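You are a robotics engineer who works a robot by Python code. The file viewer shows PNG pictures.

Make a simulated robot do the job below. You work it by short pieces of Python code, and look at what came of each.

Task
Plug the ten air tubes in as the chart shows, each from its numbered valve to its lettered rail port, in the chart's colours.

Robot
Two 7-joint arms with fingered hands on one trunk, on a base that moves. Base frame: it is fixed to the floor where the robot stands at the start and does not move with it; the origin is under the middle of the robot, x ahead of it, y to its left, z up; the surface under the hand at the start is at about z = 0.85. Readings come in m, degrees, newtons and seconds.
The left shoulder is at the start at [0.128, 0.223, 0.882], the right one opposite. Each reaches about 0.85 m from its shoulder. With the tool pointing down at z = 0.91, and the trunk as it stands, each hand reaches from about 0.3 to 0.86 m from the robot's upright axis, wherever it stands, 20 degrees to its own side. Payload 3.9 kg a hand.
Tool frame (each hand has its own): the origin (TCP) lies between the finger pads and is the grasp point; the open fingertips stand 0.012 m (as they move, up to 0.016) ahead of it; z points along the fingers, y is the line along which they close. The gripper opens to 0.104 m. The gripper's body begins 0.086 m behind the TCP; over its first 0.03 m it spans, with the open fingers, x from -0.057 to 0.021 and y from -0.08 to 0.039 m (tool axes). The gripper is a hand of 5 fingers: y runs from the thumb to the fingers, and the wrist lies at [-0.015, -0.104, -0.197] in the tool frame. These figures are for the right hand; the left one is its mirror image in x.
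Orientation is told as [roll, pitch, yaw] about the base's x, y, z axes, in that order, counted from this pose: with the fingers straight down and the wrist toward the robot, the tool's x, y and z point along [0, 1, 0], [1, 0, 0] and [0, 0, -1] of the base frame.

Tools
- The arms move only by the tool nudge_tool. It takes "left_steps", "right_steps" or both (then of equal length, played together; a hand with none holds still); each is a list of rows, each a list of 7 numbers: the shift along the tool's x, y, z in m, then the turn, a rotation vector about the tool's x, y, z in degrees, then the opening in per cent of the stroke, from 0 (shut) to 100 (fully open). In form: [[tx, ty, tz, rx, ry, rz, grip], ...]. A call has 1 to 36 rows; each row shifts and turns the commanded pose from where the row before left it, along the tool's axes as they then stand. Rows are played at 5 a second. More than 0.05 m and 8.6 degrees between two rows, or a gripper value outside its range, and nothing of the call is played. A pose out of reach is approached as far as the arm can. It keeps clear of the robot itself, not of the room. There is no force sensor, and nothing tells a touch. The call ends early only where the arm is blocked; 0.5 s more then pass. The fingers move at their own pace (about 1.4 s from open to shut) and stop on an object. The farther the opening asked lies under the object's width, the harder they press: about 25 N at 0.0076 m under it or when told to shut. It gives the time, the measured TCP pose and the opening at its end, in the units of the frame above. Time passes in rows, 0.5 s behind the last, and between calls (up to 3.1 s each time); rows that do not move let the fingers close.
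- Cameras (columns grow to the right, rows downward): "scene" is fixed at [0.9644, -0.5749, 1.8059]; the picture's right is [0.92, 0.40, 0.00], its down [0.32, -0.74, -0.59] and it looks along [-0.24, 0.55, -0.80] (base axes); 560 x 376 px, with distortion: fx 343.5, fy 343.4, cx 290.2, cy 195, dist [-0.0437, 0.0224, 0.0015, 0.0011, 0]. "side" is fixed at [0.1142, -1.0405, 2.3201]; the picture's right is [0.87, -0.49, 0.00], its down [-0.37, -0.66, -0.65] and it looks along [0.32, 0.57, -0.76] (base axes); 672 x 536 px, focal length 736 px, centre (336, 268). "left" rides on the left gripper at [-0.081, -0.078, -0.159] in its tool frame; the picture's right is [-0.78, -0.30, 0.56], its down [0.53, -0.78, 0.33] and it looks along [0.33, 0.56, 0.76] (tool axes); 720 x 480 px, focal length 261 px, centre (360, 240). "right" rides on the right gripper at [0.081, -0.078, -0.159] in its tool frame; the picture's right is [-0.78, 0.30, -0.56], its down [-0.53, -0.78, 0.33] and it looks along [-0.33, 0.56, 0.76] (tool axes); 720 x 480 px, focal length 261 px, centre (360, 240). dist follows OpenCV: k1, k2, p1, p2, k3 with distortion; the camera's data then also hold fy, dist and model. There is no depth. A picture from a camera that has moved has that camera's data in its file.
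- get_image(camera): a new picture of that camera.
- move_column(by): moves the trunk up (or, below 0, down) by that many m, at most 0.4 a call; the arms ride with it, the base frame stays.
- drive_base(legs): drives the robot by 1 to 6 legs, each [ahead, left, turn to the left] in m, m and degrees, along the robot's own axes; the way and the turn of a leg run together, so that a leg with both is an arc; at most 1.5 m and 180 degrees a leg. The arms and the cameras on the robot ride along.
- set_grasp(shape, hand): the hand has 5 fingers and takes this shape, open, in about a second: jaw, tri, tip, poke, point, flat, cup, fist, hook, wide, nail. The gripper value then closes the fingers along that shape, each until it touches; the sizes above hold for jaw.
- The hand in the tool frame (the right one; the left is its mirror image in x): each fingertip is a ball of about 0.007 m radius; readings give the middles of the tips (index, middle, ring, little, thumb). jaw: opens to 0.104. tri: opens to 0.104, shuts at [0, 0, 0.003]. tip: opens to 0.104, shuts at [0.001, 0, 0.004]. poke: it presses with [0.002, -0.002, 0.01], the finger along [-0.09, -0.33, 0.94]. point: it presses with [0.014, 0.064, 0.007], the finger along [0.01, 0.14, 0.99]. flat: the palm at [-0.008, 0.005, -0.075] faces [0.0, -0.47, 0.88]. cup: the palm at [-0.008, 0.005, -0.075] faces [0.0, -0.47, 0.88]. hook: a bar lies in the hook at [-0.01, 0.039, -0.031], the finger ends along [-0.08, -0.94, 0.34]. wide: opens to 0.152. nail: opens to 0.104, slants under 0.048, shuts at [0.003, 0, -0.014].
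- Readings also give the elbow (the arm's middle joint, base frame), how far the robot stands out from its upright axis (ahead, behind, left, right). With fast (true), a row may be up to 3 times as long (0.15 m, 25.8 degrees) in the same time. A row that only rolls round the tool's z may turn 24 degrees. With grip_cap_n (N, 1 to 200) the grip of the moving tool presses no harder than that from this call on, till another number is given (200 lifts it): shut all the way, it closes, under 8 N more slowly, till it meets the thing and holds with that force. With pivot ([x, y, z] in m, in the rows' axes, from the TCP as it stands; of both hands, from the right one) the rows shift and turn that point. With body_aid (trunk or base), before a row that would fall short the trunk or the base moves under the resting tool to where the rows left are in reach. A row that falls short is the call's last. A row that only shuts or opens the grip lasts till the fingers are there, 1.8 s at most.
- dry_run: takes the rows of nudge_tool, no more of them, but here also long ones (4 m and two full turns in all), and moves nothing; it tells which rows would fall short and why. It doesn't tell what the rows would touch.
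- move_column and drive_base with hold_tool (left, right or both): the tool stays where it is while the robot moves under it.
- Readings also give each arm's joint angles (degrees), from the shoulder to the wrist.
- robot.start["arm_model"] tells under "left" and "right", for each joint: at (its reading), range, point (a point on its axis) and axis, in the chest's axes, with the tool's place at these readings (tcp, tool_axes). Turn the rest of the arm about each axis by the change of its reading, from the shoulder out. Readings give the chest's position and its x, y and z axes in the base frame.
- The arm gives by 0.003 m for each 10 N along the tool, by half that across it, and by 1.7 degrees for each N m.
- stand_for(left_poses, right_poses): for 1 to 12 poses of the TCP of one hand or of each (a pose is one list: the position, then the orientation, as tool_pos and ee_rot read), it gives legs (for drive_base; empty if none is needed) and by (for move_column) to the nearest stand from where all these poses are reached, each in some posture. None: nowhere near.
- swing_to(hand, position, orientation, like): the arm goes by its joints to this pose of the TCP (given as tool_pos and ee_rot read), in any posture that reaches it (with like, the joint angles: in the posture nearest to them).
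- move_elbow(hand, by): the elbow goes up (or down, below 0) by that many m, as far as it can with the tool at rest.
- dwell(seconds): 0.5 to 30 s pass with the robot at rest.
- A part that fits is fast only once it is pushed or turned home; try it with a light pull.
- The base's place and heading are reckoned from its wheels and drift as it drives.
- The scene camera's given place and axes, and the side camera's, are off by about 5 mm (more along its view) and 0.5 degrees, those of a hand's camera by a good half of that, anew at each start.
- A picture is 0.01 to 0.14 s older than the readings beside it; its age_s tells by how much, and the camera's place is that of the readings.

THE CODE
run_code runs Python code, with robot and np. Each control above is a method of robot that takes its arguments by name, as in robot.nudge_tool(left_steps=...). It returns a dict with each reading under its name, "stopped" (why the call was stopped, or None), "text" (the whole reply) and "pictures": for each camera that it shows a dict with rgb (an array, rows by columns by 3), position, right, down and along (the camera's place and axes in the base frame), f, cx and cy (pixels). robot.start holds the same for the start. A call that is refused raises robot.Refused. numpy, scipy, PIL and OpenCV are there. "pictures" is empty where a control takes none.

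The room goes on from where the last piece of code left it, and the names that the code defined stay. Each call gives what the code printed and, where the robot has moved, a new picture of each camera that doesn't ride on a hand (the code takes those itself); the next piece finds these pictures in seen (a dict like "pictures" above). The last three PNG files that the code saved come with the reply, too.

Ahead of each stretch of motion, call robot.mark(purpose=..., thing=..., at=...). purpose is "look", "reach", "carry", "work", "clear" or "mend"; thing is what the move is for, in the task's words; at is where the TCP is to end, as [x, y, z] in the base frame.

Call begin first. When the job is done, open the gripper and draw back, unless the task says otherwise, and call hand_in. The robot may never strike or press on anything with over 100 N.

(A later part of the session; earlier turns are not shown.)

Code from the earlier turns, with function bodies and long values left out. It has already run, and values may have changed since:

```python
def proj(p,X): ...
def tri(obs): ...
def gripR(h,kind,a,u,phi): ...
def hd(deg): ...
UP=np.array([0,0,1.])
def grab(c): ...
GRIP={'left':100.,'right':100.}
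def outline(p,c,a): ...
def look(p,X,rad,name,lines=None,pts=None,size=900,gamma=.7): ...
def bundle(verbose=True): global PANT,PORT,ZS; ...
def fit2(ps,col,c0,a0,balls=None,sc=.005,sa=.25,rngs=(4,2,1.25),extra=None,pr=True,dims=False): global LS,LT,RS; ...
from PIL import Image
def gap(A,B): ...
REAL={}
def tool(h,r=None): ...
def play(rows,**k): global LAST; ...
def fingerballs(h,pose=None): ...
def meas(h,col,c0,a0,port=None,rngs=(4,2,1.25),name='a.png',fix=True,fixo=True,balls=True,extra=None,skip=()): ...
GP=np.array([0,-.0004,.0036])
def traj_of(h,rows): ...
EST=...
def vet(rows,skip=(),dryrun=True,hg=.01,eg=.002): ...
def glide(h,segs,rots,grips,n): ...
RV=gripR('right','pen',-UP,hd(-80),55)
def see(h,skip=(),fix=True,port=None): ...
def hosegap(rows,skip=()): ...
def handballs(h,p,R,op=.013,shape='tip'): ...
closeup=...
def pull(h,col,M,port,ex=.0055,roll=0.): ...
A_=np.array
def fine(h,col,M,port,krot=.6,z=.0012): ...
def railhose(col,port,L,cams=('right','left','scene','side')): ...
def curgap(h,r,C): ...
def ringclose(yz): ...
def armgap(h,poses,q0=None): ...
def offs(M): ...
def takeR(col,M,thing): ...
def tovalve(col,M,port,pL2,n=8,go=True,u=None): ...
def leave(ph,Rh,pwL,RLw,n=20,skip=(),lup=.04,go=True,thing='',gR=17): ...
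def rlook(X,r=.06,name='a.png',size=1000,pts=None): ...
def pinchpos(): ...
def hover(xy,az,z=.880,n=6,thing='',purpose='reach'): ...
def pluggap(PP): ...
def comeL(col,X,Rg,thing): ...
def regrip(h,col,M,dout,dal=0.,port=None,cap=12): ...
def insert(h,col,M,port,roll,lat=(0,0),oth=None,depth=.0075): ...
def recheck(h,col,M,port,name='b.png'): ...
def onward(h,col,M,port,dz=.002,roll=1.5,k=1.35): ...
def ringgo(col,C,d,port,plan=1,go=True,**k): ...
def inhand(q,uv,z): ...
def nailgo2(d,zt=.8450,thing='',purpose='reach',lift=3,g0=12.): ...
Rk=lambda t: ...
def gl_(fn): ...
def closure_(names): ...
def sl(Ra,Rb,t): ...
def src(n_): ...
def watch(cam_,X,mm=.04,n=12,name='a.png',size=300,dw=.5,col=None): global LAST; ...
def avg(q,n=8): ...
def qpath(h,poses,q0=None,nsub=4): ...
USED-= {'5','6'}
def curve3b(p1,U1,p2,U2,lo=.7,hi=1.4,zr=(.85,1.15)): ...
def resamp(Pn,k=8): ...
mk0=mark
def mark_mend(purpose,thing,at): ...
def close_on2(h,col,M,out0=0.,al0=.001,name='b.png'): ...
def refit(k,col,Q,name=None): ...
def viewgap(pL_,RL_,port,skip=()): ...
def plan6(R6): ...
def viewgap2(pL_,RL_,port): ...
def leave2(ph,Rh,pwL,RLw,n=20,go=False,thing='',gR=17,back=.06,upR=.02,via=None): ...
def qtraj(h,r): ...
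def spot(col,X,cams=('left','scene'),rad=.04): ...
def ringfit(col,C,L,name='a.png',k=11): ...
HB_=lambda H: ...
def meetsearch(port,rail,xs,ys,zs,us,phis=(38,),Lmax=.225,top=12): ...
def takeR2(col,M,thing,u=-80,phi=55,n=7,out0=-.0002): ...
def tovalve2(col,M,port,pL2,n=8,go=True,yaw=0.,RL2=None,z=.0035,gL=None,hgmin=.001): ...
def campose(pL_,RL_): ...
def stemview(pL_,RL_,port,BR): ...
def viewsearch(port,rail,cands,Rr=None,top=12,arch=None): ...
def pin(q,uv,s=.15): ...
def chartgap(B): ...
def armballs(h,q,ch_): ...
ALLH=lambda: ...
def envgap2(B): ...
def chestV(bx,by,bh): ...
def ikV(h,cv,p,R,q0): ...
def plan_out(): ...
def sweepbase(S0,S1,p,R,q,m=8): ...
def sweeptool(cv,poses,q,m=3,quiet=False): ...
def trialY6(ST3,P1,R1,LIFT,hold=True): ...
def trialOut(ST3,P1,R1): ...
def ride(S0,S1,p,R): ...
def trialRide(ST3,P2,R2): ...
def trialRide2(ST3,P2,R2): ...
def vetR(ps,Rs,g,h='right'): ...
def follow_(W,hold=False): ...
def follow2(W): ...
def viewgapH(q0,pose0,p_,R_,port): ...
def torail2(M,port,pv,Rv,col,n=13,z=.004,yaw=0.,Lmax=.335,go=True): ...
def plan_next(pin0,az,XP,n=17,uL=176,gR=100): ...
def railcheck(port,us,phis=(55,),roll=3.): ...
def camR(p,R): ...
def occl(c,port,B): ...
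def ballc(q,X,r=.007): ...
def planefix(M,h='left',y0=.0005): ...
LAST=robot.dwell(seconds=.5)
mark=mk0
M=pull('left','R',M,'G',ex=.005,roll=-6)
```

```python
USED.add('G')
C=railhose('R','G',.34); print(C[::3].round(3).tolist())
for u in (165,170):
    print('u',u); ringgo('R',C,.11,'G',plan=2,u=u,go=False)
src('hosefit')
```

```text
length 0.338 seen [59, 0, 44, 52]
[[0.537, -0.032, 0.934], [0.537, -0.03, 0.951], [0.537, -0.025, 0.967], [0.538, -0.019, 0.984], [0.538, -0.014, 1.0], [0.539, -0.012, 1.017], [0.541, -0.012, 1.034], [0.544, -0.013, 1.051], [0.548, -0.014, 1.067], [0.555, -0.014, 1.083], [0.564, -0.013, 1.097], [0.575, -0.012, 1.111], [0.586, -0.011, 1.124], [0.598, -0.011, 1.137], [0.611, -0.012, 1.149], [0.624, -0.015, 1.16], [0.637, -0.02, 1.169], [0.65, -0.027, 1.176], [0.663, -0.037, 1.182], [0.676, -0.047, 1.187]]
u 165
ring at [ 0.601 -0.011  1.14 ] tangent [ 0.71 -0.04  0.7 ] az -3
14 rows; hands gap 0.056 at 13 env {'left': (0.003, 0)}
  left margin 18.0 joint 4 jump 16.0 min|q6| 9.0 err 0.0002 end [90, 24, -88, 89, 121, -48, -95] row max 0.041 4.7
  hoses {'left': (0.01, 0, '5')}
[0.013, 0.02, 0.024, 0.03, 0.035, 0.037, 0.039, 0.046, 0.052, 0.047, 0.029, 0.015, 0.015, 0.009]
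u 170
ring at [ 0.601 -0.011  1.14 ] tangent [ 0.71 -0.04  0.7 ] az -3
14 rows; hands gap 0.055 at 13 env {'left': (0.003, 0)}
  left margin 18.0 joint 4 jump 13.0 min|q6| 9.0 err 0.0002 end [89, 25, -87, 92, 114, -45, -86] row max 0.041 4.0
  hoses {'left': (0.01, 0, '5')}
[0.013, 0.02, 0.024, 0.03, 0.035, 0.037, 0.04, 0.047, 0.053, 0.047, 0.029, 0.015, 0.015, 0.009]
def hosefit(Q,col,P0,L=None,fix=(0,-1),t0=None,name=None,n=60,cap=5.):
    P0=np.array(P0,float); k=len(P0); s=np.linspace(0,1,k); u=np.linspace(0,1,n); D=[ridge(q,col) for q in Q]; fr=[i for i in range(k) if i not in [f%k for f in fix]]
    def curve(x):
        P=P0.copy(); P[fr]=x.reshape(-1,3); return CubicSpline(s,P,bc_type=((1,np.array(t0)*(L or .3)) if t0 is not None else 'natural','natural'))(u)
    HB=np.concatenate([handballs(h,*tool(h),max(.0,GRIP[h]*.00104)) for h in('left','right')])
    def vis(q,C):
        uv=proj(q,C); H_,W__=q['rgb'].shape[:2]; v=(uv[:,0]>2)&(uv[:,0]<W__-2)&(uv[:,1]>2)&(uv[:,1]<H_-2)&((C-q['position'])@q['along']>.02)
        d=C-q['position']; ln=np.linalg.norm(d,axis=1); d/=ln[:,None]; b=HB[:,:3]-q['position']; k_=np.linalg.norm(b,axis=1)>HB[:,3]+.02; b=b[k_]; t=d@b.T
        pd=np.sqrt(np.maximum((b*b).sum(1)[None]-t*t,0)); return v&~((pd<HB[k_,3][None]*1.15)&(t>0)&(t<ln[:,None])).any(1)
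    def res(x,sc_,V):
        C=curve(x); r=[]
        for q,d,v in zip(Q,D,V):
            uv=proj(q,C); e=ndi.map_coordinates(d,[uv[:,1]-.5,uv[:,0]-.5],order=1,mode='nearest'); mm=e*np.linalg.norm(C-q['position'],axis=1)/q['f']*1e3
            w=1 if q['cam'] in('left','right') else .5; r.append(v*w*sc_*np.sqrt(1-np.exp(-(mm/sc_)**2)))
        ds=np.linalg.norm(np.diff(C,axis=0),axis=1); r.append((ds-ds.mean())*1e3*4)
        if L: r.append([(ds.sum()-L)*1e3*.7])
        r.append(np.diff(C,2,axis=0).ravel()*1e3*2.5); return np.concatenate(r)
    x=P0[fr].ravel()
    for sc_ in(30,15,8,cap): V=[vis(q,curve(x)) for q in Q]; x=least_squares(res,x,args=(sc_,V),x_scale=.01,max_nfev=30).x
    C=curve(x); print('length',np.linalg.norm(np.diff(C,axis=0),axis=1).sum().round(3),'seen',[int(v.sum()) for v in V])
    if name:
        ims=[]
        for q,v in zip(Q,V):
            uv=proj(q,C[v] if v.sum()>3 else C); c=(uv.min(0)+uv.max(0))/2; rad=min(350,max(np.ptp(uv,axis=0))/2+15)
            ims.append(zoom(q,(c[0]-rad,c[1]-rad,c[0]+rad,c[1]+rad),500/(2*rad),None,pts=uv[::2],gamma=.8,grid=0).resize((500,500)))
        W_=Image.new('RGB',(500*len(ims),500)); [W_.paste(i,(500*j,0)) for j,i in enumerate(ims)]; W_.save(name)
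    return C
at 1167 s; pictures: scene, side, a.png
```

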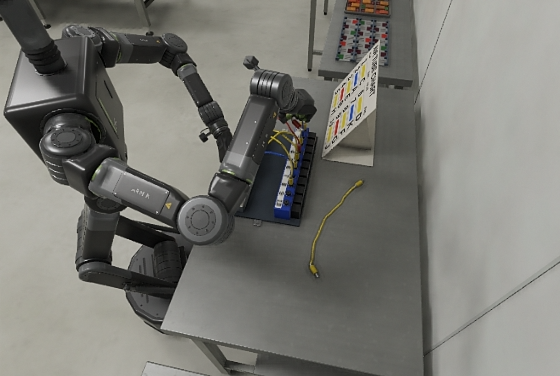

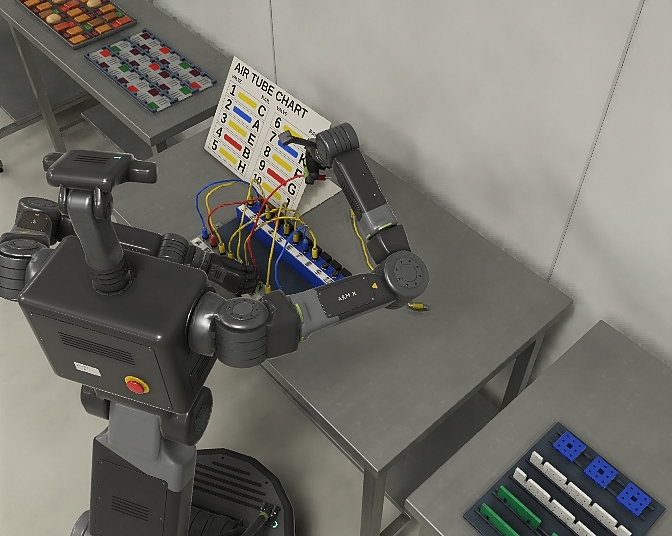

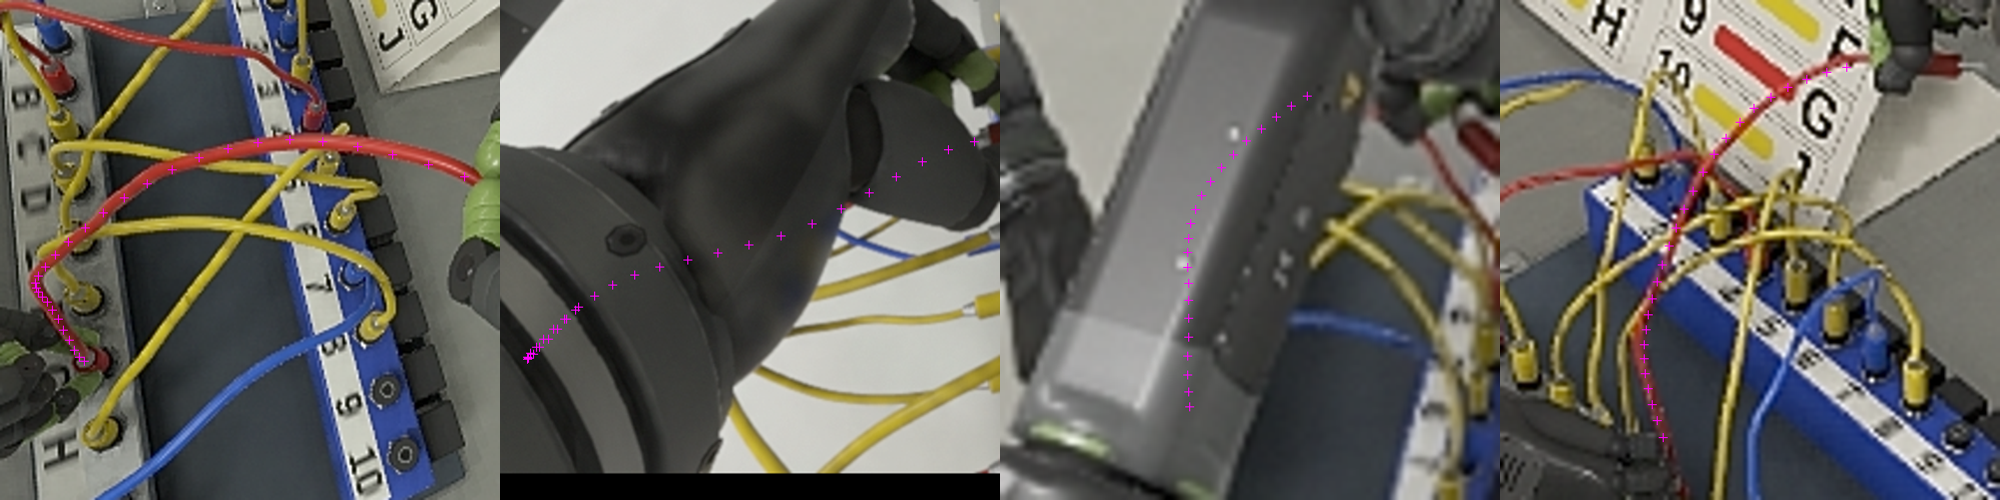

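```python
yz=ringgo('R',C,.11,'G',plan=2,u=168,go=True)
C2,yz,Q=ringfit('R',C,.34)
```

```text
ring at [ 0.601 -0.011  1.14 ] tangent [ 0.71 -0.04  0.7 ] az -3
14 rows; hands gap 0.055 at 13 env {'left': (0.003, 0)}
  left margin 18.0 joint 4 jump 14.0 min|q6| 9.0 err 0.0002 end [90, 25, -88, 91, 117, -46, -90] row max 0.041 4.3
  hoses {'left': (0.01, 0, '5')}
[0.013, 0.02, 0.024, 0.03, 0.035, 0.037, 0.039, 0.047, 0.053, 0.047, 0.029, 0.015, 0.015, 0.009]
hose at y,z [-0.8 -5.3] shift -3 8 err 6.37
length 0.337 seen [42, 22, 40, 47]
[[-22.9, -1.1, -2.1], [-17.2, -1.3, -3.2], [-11.5, -1.5, -4.1], [-5.8, -1.7, -4.8], [-0.0, -1.7, -5.5], [5.7, -1.6, -6.1], [11.4, -1.4, -6.8], [17.0, -1.0, -7.6], [22.6, -0.3, -8.5]]
yz [-1.7 -5.5]
at 1172 s; pictures: scene, side, b.png, a.png
```

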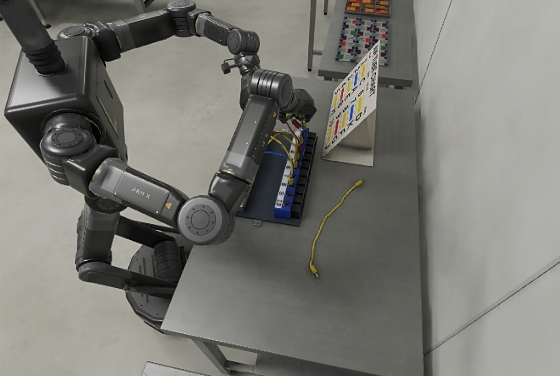

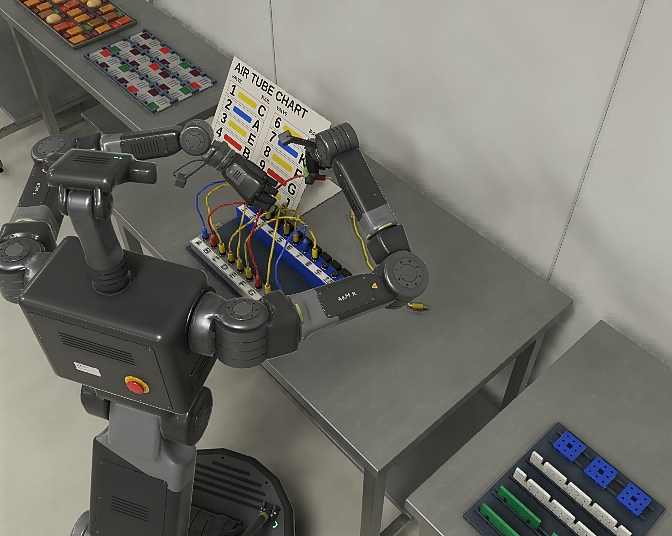

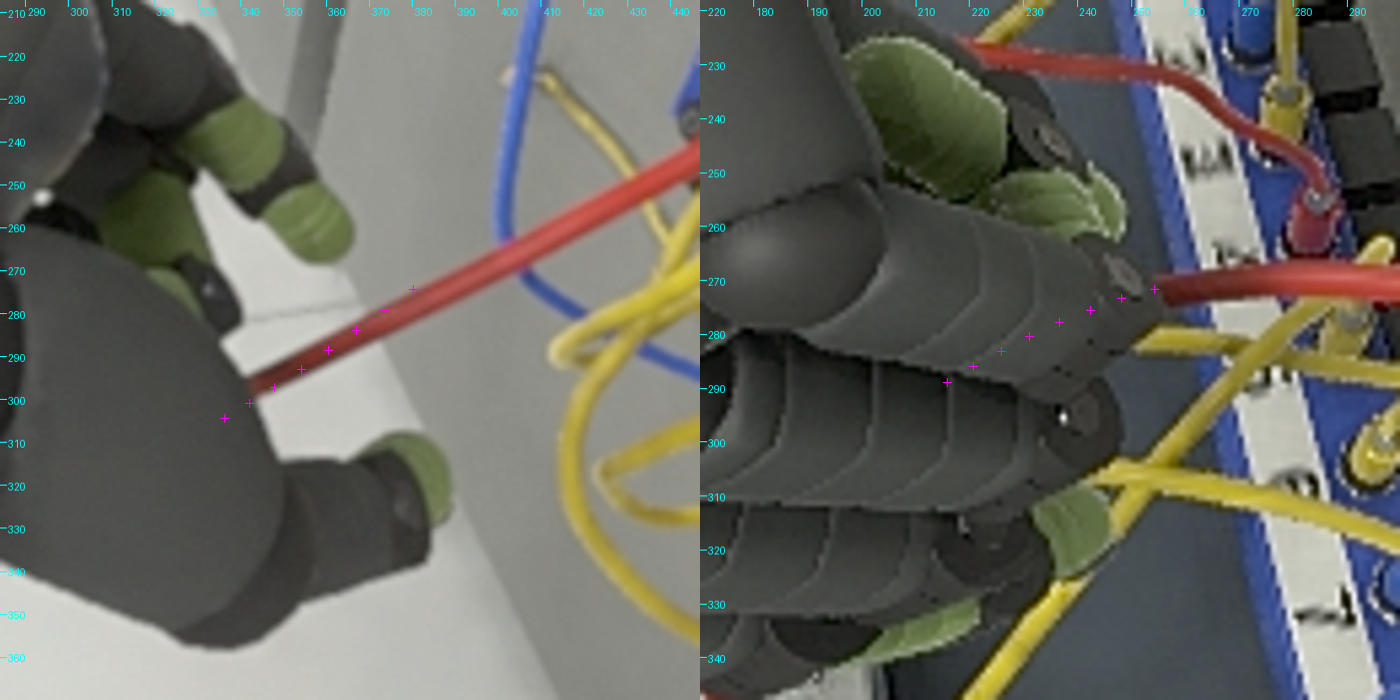

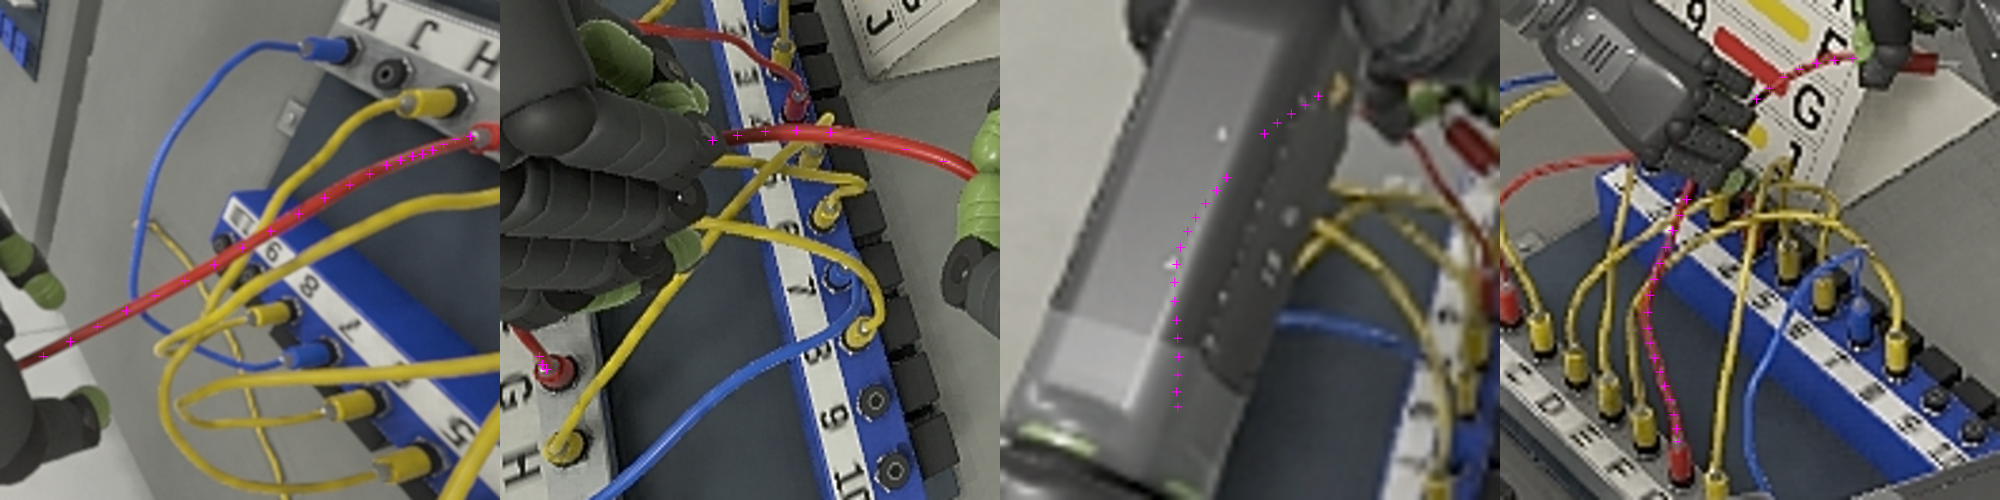

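```python
C=C2
rows={'left':[[0,-.0007,.004,0,0,0,32],[0,-.0005,.003,0,0,0,28],[0,0,0,0,0,0,0]]}
print(vet(rows),hosegap(rows))
p,R=tool('left'); mark('reach','red tube, hose for the hand-over',p+R@[0,-.001,.007])
play(rows,grip_cap_n=8)
C2,yz,Q=ringfit('R',C,.34)
print(np.array(LAST['left_fingertips'])[[0,4]].tolist())
Q4=[see('right',fix=False),see('left',fix=False)]; Q4pose=REAL['left']
pL2=A_([.65,-.093,1.108]); RL2=gripR('left','rev',-UP,hd(158),38)
pL,RL=tool('left'); pr,Rr_=tool('right'); ring0=pL+RL@[0,0,-.014]; ring2=pL2+RL2@[0,0,-.014]; cl0=pr+Rr_@[.003,0,-.007]
R2_=sl(Rr_,RV,.6); p2=ring2+[.075,-.048,-.025]-R2_@[.003,0,-.007]; n=11
rows={'left':glide('left',[(pL2-pL,0,n,4)],[(RL2,0,n,4)],[(n,0)],n),'right':glide('right',[(p2-pr,0,n,4)],[(R2_,0,n,4)],[(n,0)],n)}
TL=traj_of('left',rows['left']); TR=traj_of('right',rows['right'])
print([round(float(np.linalg.norm(a+b@[0,0,-.014]-c-d@[.003,0,-.007])),3) for a,b,c,d in zip(*TL,*TR)],[round(float(np.linalg.norm(a+b@[0,0,-.014]-PORT['G']-UP*.032)),3) for a,b in zip(*TL)])
print(vet(rows),hosegap(rows),viewgap2(pL2,RL2,'9'))
B=handballs('right',p2,R2_,.104); print(gap(B,handballs('left',pL2,RL2,.004)),gap(B,ALLH()))
```

```text
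3 rows; hands gap 0.053 at 1 env {'left': (0.171, 1)}
  left margin 47.0 joint 2 jump 1.0 min|q6| 49.0 err 0.0001 end [85, 24, -82, 90, 112, -50, -89] row max 0.004 0.0
  hoses {'left': (0.042, 1, '6')}
True 0.042
length 0.336 seen [39, 33, 43, 47]
[[-24.2, 1.0, -9.0], [-18.6, 0.6, -9.7], [-12.9, 0.2, -10.0], [-7.2, -0.3, -10.0], [-1.5, -0.6, -9.8], [4.3, -1.0, -9.5], [10.0, -1.1, -9.2], [15.7, -1.1, -8.9], [21.3, -0.9, -8.7]]
yz [-0.7 -9.8]
[[-0.0022, 0.0021, 0.0048], [0.0001, -0.0085, 0.0039]]
[0.105, 0.103, 0.099, 0.096, 0.092, 0.09, 0.09, 0.09, 0.091, 0.092, 0.092] [0.215, 0.214, 0.213, 0.212, 0.213, 0.213, 0.215, 0.217, 0.219, 0.22, 0.22]
11 rows; hands gap 0.052 at 7 env {'left': (0.145, 10), 'right': (0.135, 10)}
  left margin 31.0 joint 2 jump 3.0 min|q6| 49.0 err 0.0002 end [84, 8, -82, 73, 117, -56, -99] row max 0.013 1.5
  right margin 37.0 joint 6 jump 5.0 min|q6| 43.0 err 0.0002 end [46, 66, -45, 107, 77, -43, 49] row max 0.018 4.8
  hoses {'left': (0.037, 8, '7'), 'right': (0.075, 6, '7')}
True 0.037 {'5': 8, '8': 20}
0.04819829139624794 0.08004785251796795
at 1174 s; pictures: scene, side, a.png
```

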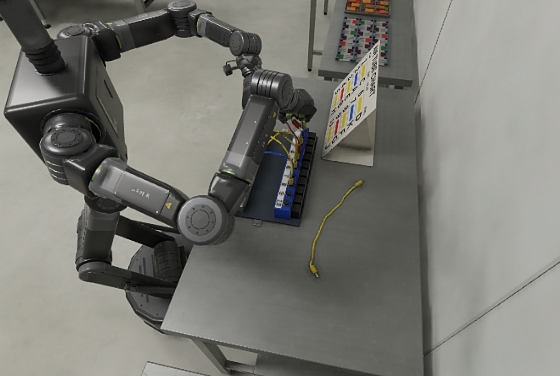

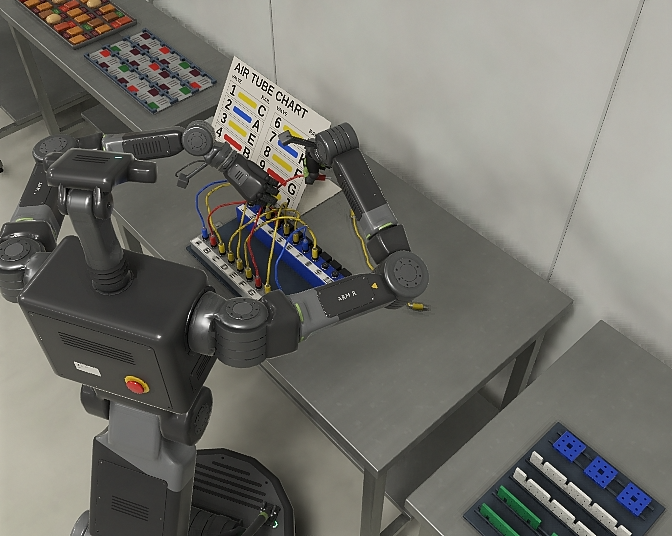

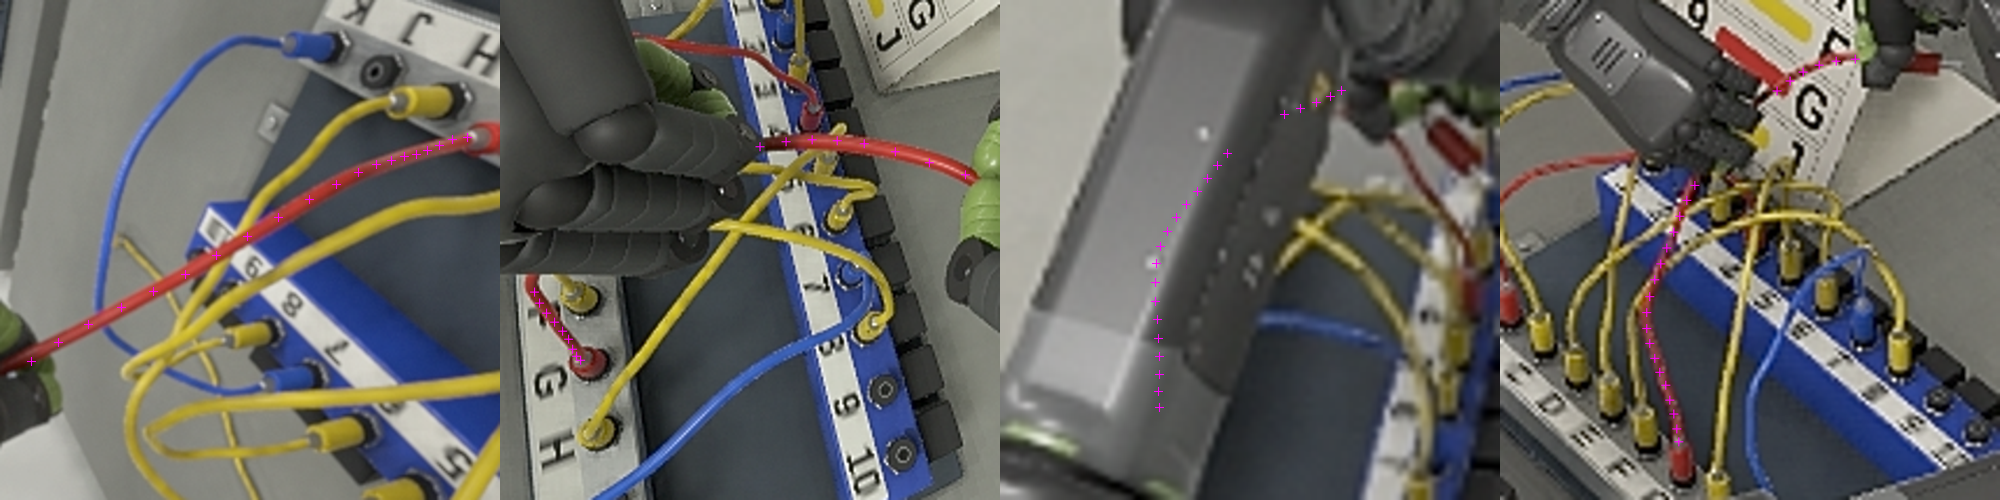

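```python
mark('carry','red tube, free end towards valve 9',p2); play(rows)
Q=[see('left',fix=False),see('right',fix=False)]; p,R=REAL['left']
ims=[look(q,p,.07*q['f']/np.linalg.norm(p-q['position']),None,size=700,gamma=.7).resize((700,700)) for q in Q]
W_=Image.new('RGB',(1440,1180)); [W_.paste(Image.fromarray(q['rgb']),(720*j,0)) for j,q in enumerate(Q)]; [W_.paste(i,(720*j,480)) for j,i in enumerate(ims)]; W_.save('a.png')
print(np.array(LAST['left_fingertips'])[[0,4]].tolist())
```

```text
[[-0.0048, -0.0029, 0.0025], [0.0044, -0.0025, 0.0008]]
at 1178 s; pictures: scene, side, a.png
```

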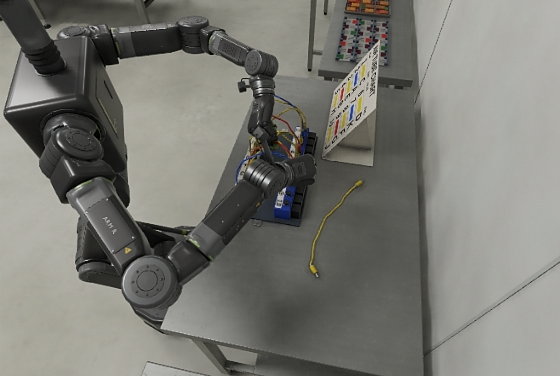

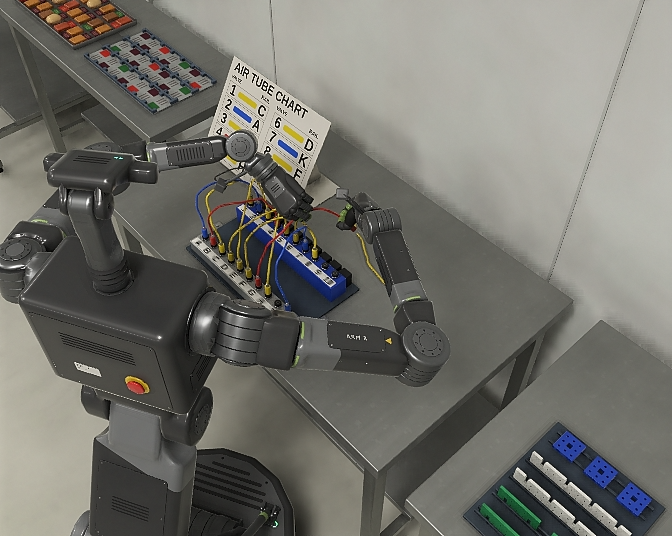

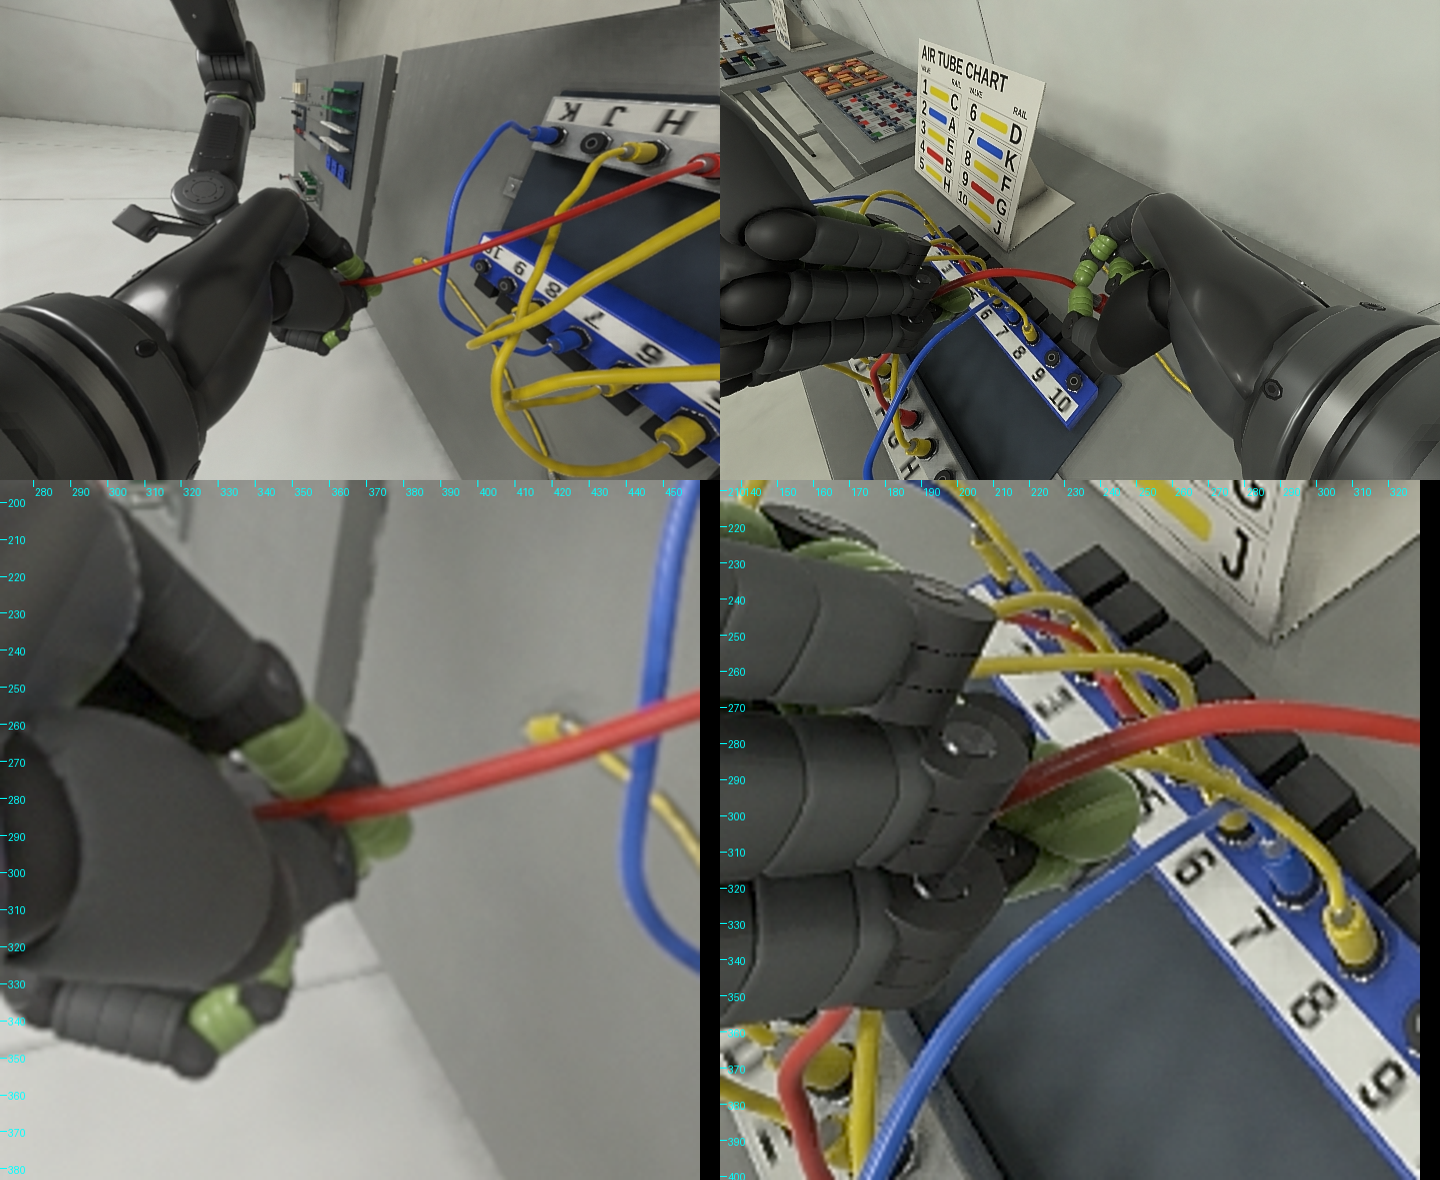

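```python
XP=pL2+[.054,-.043,-.08]; pw=XP-RV@GP-RV[:,2]*.055; n=7
mark('reach','red tube, free plug',pw)
LAST=robot.set_grasp(shape='tip',hand='right'); GRIP['right']=100; EST['right']=None
pr,Rr_=tool('right')
rows={'right':glide('right',[(np.r_[(pw-pr)[:2],0],0,n-1,3),(UP*(pw[2]-pr[2]),1,n-1,3)],[(RV,0,n,3)],[(n,42)],n)}
if vet(rows) and hosegap(rows)>.01:
    play(rows,grip_cap_n=8)
    LAST=robot.dwell(seconds=2.5)
Q=[see('left',fix=False),see('right',fix=False)]
W_=Image.new('RGB',(1440,480)); [W_.paste(Image.fromarray(q['rgb']),(720*j,0)) for j,q in enumerate(Q)]; W_.save('a.png')
```

```text
7 rows; hands gap 0.044 at 0 env {'right': (0.131, 6)}
  right margin 31.0 joint 4 jump 7.0 min|q6| 19.0 err 0.0001 end [28, 78, -43, 113, 67, -19, 76] row max 0.016 5.6
  hoses {'right': (0.081, 0, '7')}
at 1184 s; pictures: scene, side, a.png
```

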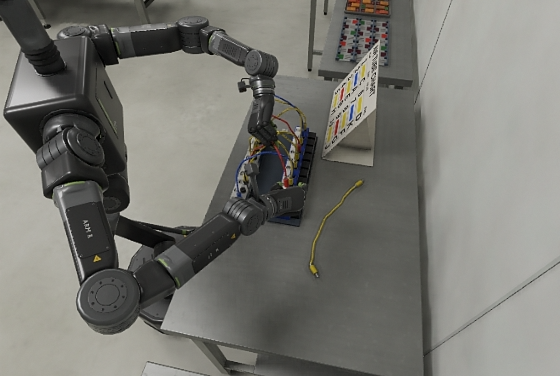

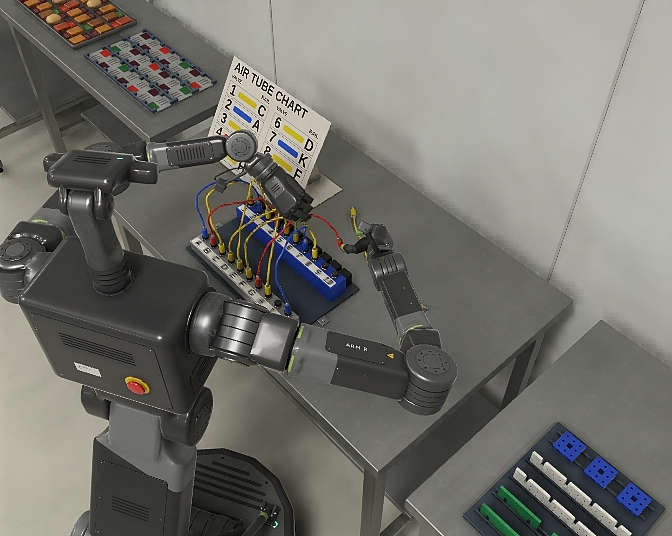

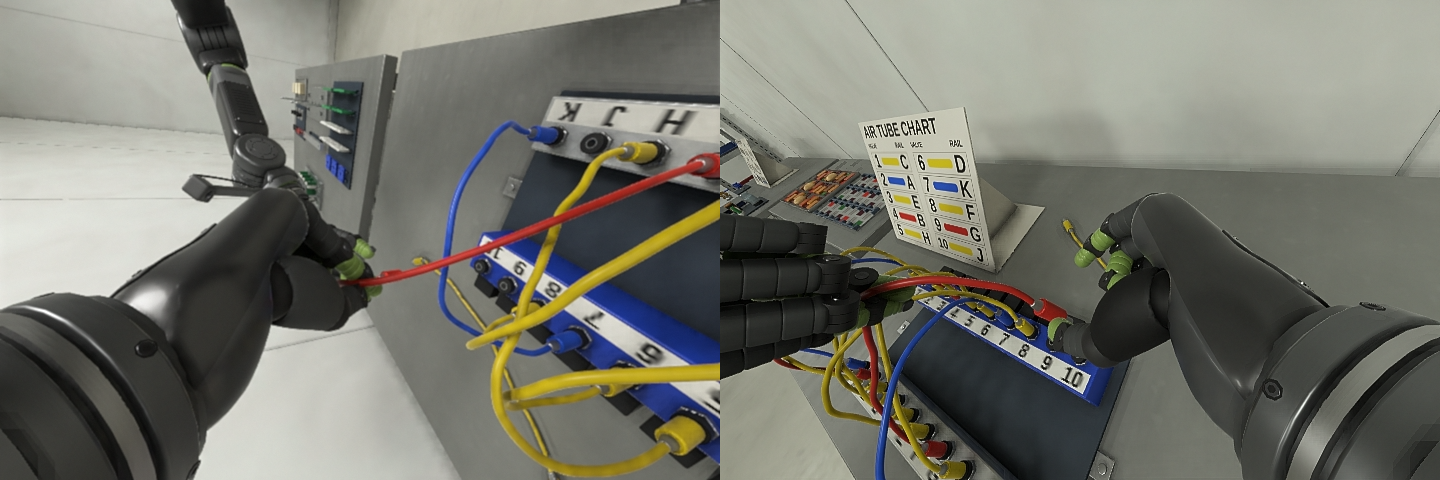

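```python
qR_=see('right',fix=True); qL=see('left',fix=True); qd=avg(grab('side'),6); qs=avg(grab('scene'),6)
X,r_=tri([(qR_,(1049-720,311)),(qd,(339.5,243)),(qL,(392,276))]); print(X.round(4),r_.round(1))
ims=[look(q,X,.04*q['f']/np.linalg.norm(X-q['position']),None,size=600,gamma=.7,pts=proj(q,X[None])).resize((600,600)) for q in (qR_,qL,qd,qs)]
W_=Image.new('RGB',(1200,1200)); [W_.paste(i,(600*(j%2),600*(j//2))) for j,i in enumerate(ims)]; W_.save('d.png')
p,R=REAL['right']; print(((X-p)@R*1e3).round(1),np.array(LAST['right_fingertips'])[[0,4]].tolist())
```

```text
[ 0.6963 -0.1586  1.0399] [-0.3 -0.9  0.5  0.4  0.5 -1.1]
[-1.2 -9.5 35. ] [[0.0001, 0.0288, 0.0046], [-0.0005, -0.029, 0.0032]]
at 1184 s; pictures: d.png
```

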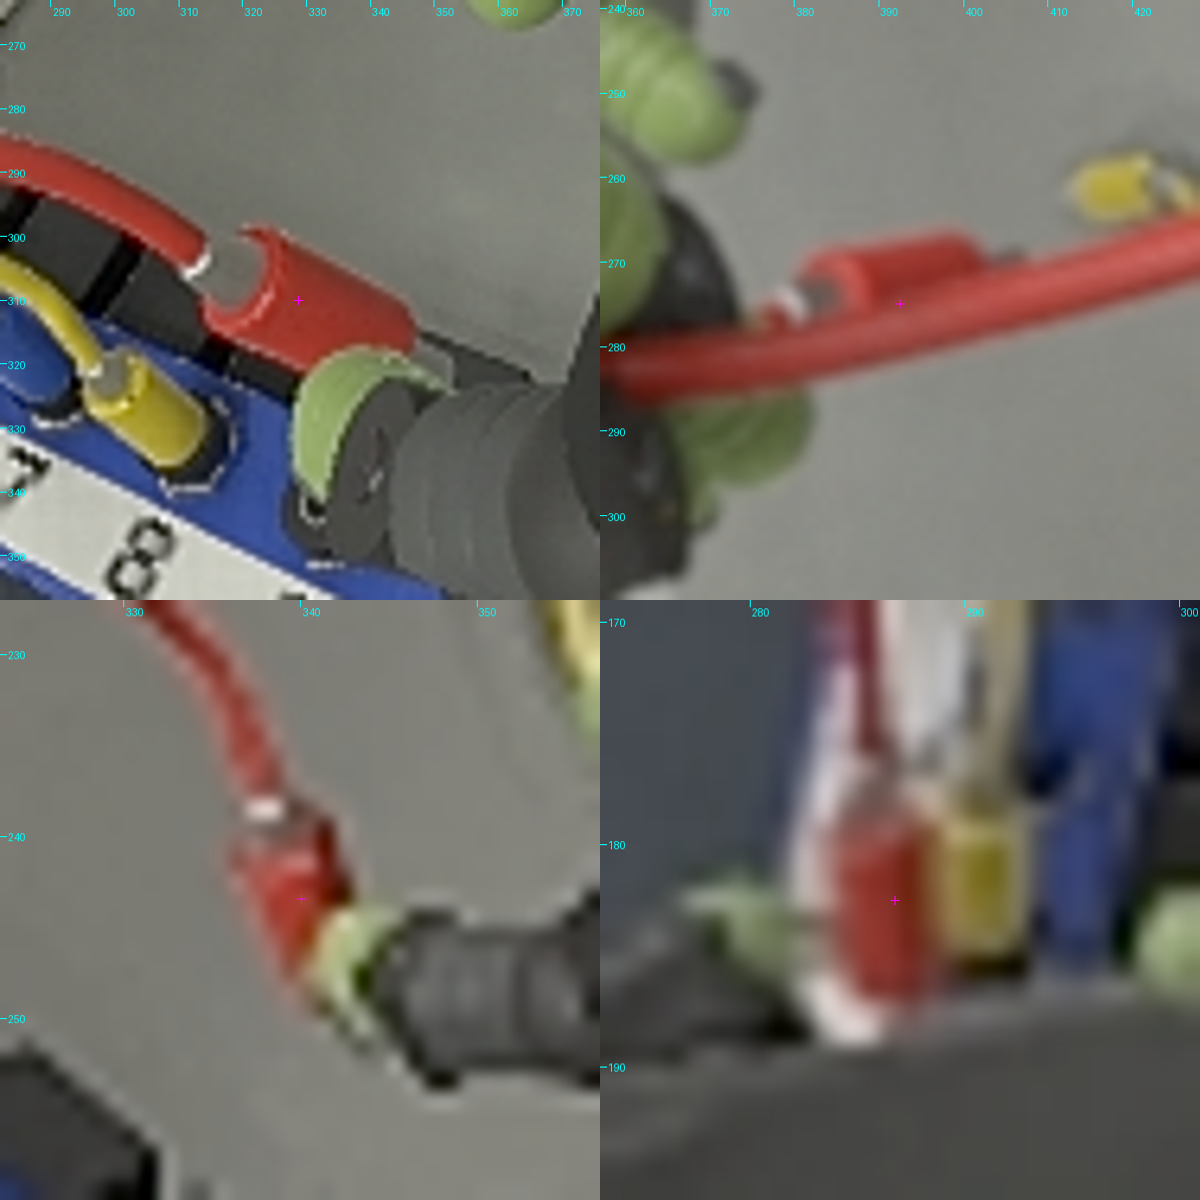

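View /workdir/runs/start0/d.png

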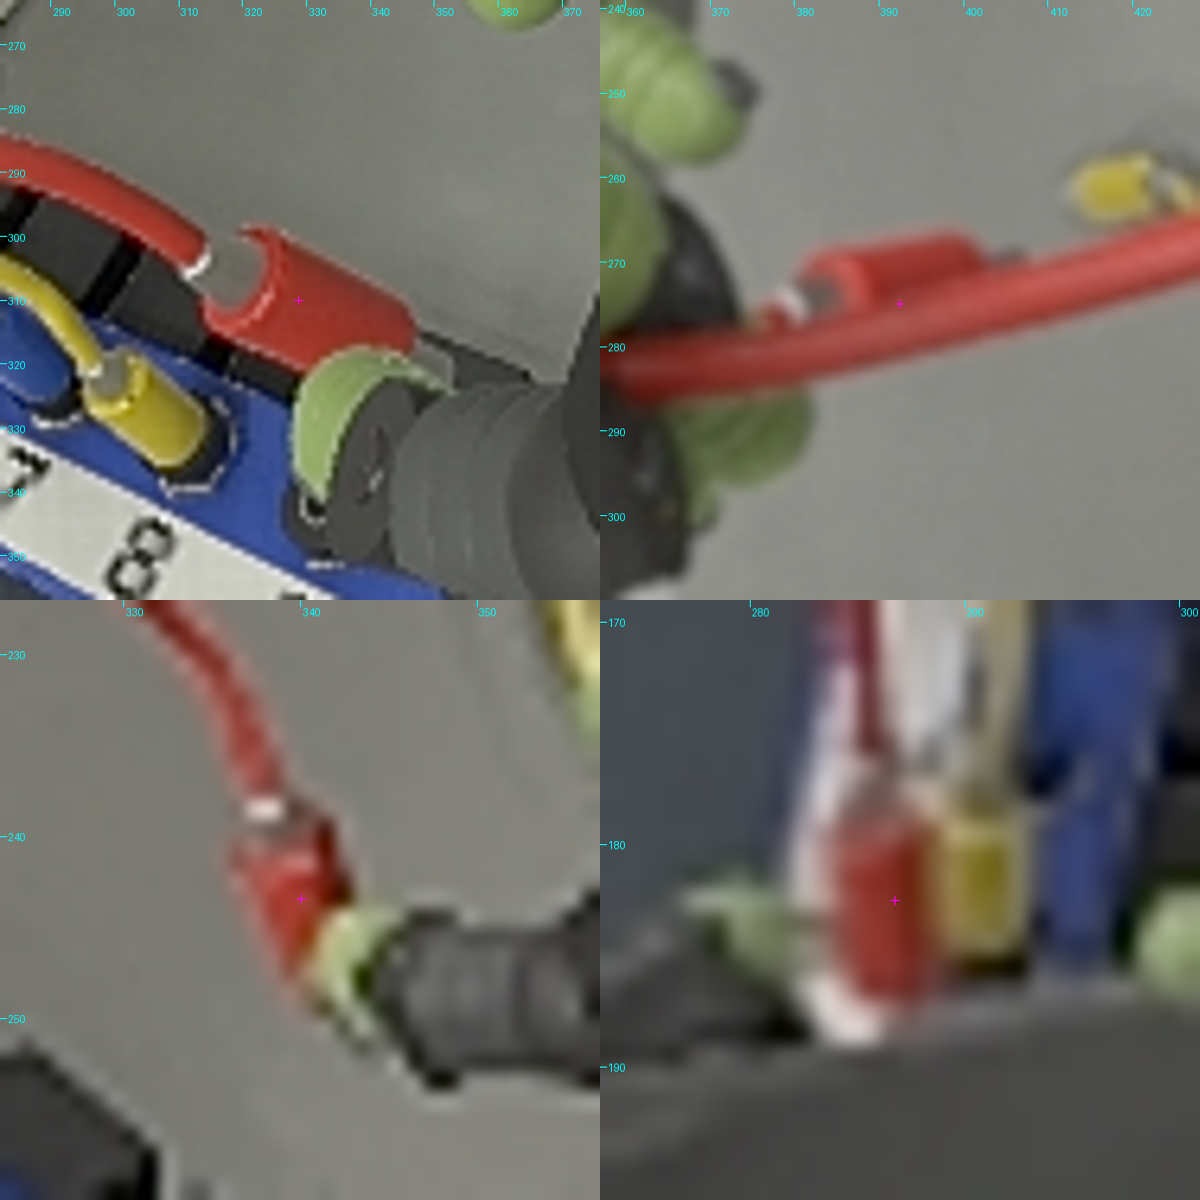

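```python
FB=np.array(LAST['right_fingertips'])[[0,4]]@R.T+p
src('fingerballs'); src('fit2'); src('inhand')
M=meas('right','R',X,A_([.2,-.22,-.95]),rngs=(6,4,3,2,1.25),name='a.png')
for nm,Q_ in (('R+side',[qR_,qd]),('R+scene',[qR_,qs]),('R+side+scene',[qR_,qd,qs])):
    c,a,Es=fit2(Q_,'R',X,M['a'],fingerballs('right',p,R) if False else None,sc=.004,sa=.2,rngs=(3,2,1.25)); print(nm,c.round(4),a.round(3))
ims=[look(q,c,.03*q['f']/np.linalg.norm(c-q['position']),None,size=500,gamma=.7,lines=outline(q,c,a)).resize((500,500)) for q in (qR_,qL,qd,qs)]
W_=Image.new('RGB',(2000,500)); [W_.paste(i,(500*j,0)) for j,i in enumerate(ims)]; W_.save('d.png')
```

```text
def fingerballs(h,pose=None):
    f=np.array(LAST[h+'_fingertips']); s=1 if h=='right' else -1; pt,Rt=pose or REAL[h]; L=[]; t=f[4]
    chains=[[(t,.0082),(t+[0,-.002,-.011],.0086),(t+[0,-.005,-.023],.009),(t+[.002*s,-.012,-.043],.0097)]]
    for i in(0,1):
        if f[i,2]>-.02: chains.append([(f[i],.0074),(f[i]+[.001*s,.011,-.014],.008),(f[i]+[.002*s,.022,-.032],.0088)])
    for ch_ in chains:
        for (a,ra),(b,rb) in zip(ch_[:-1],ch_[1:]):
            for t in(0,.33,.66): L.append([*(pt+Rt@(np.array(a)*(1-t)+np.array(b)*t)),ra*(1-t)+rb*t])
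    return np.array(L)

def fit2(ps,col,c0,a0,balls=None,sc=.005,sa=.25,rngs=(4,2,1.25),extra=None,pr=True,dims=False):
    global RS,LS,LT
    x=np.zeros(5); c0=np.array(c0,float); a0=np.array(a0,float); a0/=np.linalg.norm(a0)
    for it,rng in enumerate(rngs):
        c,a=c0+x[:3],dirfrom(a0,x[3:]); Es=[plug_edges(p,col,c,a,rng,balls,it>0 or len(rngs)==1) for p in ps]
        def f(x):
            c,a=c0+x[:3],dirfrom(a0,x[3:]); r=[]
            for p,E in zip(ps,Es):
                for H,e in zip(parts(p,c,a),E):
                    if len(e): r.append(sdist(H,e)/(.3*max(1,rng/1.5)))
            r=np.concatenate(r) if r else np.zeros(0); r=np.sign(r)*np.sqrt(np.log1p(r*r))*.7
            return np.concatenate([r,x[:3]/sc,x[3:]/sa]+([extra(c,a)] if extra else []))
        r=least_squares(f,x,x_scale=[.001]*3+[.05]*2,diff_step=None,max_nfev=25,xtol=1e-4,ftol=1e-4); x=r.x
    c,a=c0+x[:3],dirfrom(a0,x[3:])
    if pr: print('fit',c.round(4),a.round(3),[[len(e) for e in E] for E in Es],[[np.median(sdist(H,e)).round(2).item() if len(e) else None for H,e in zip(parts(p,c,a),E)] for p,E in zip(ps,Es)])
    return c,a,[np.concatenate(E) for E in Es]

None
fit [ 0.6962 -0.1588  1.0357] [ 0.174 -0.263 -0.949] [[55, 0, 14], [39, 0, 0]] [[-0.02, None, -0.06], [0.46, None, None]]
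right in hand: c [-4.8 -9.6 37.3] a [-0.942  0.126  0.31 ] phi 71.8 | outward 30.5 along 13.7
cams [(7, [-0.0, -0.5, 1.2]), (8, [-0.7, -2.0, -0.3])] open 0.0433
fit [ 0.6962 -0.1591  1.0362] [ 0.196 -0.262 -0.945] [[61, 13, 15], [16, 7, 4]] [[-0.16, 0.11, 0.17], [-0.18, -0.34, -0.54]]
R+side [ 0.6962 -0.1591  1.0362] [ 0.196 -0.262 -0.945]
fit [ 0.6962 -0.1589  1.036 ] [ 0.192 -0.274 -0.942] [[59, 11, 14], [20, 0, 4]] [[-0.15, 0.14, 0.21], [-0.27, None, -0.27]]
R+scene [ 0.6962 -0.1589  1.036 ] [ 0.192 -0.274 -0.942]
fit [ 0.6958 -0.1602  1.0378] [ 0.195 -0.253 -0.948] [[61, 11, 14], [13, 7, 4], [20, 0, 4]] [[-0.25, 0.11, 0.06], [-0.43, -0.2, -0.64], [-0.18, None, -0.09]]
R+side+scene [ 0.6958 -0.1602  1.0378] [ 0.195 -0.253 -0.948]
at 1184 s; pictures: a.png, d.png
```

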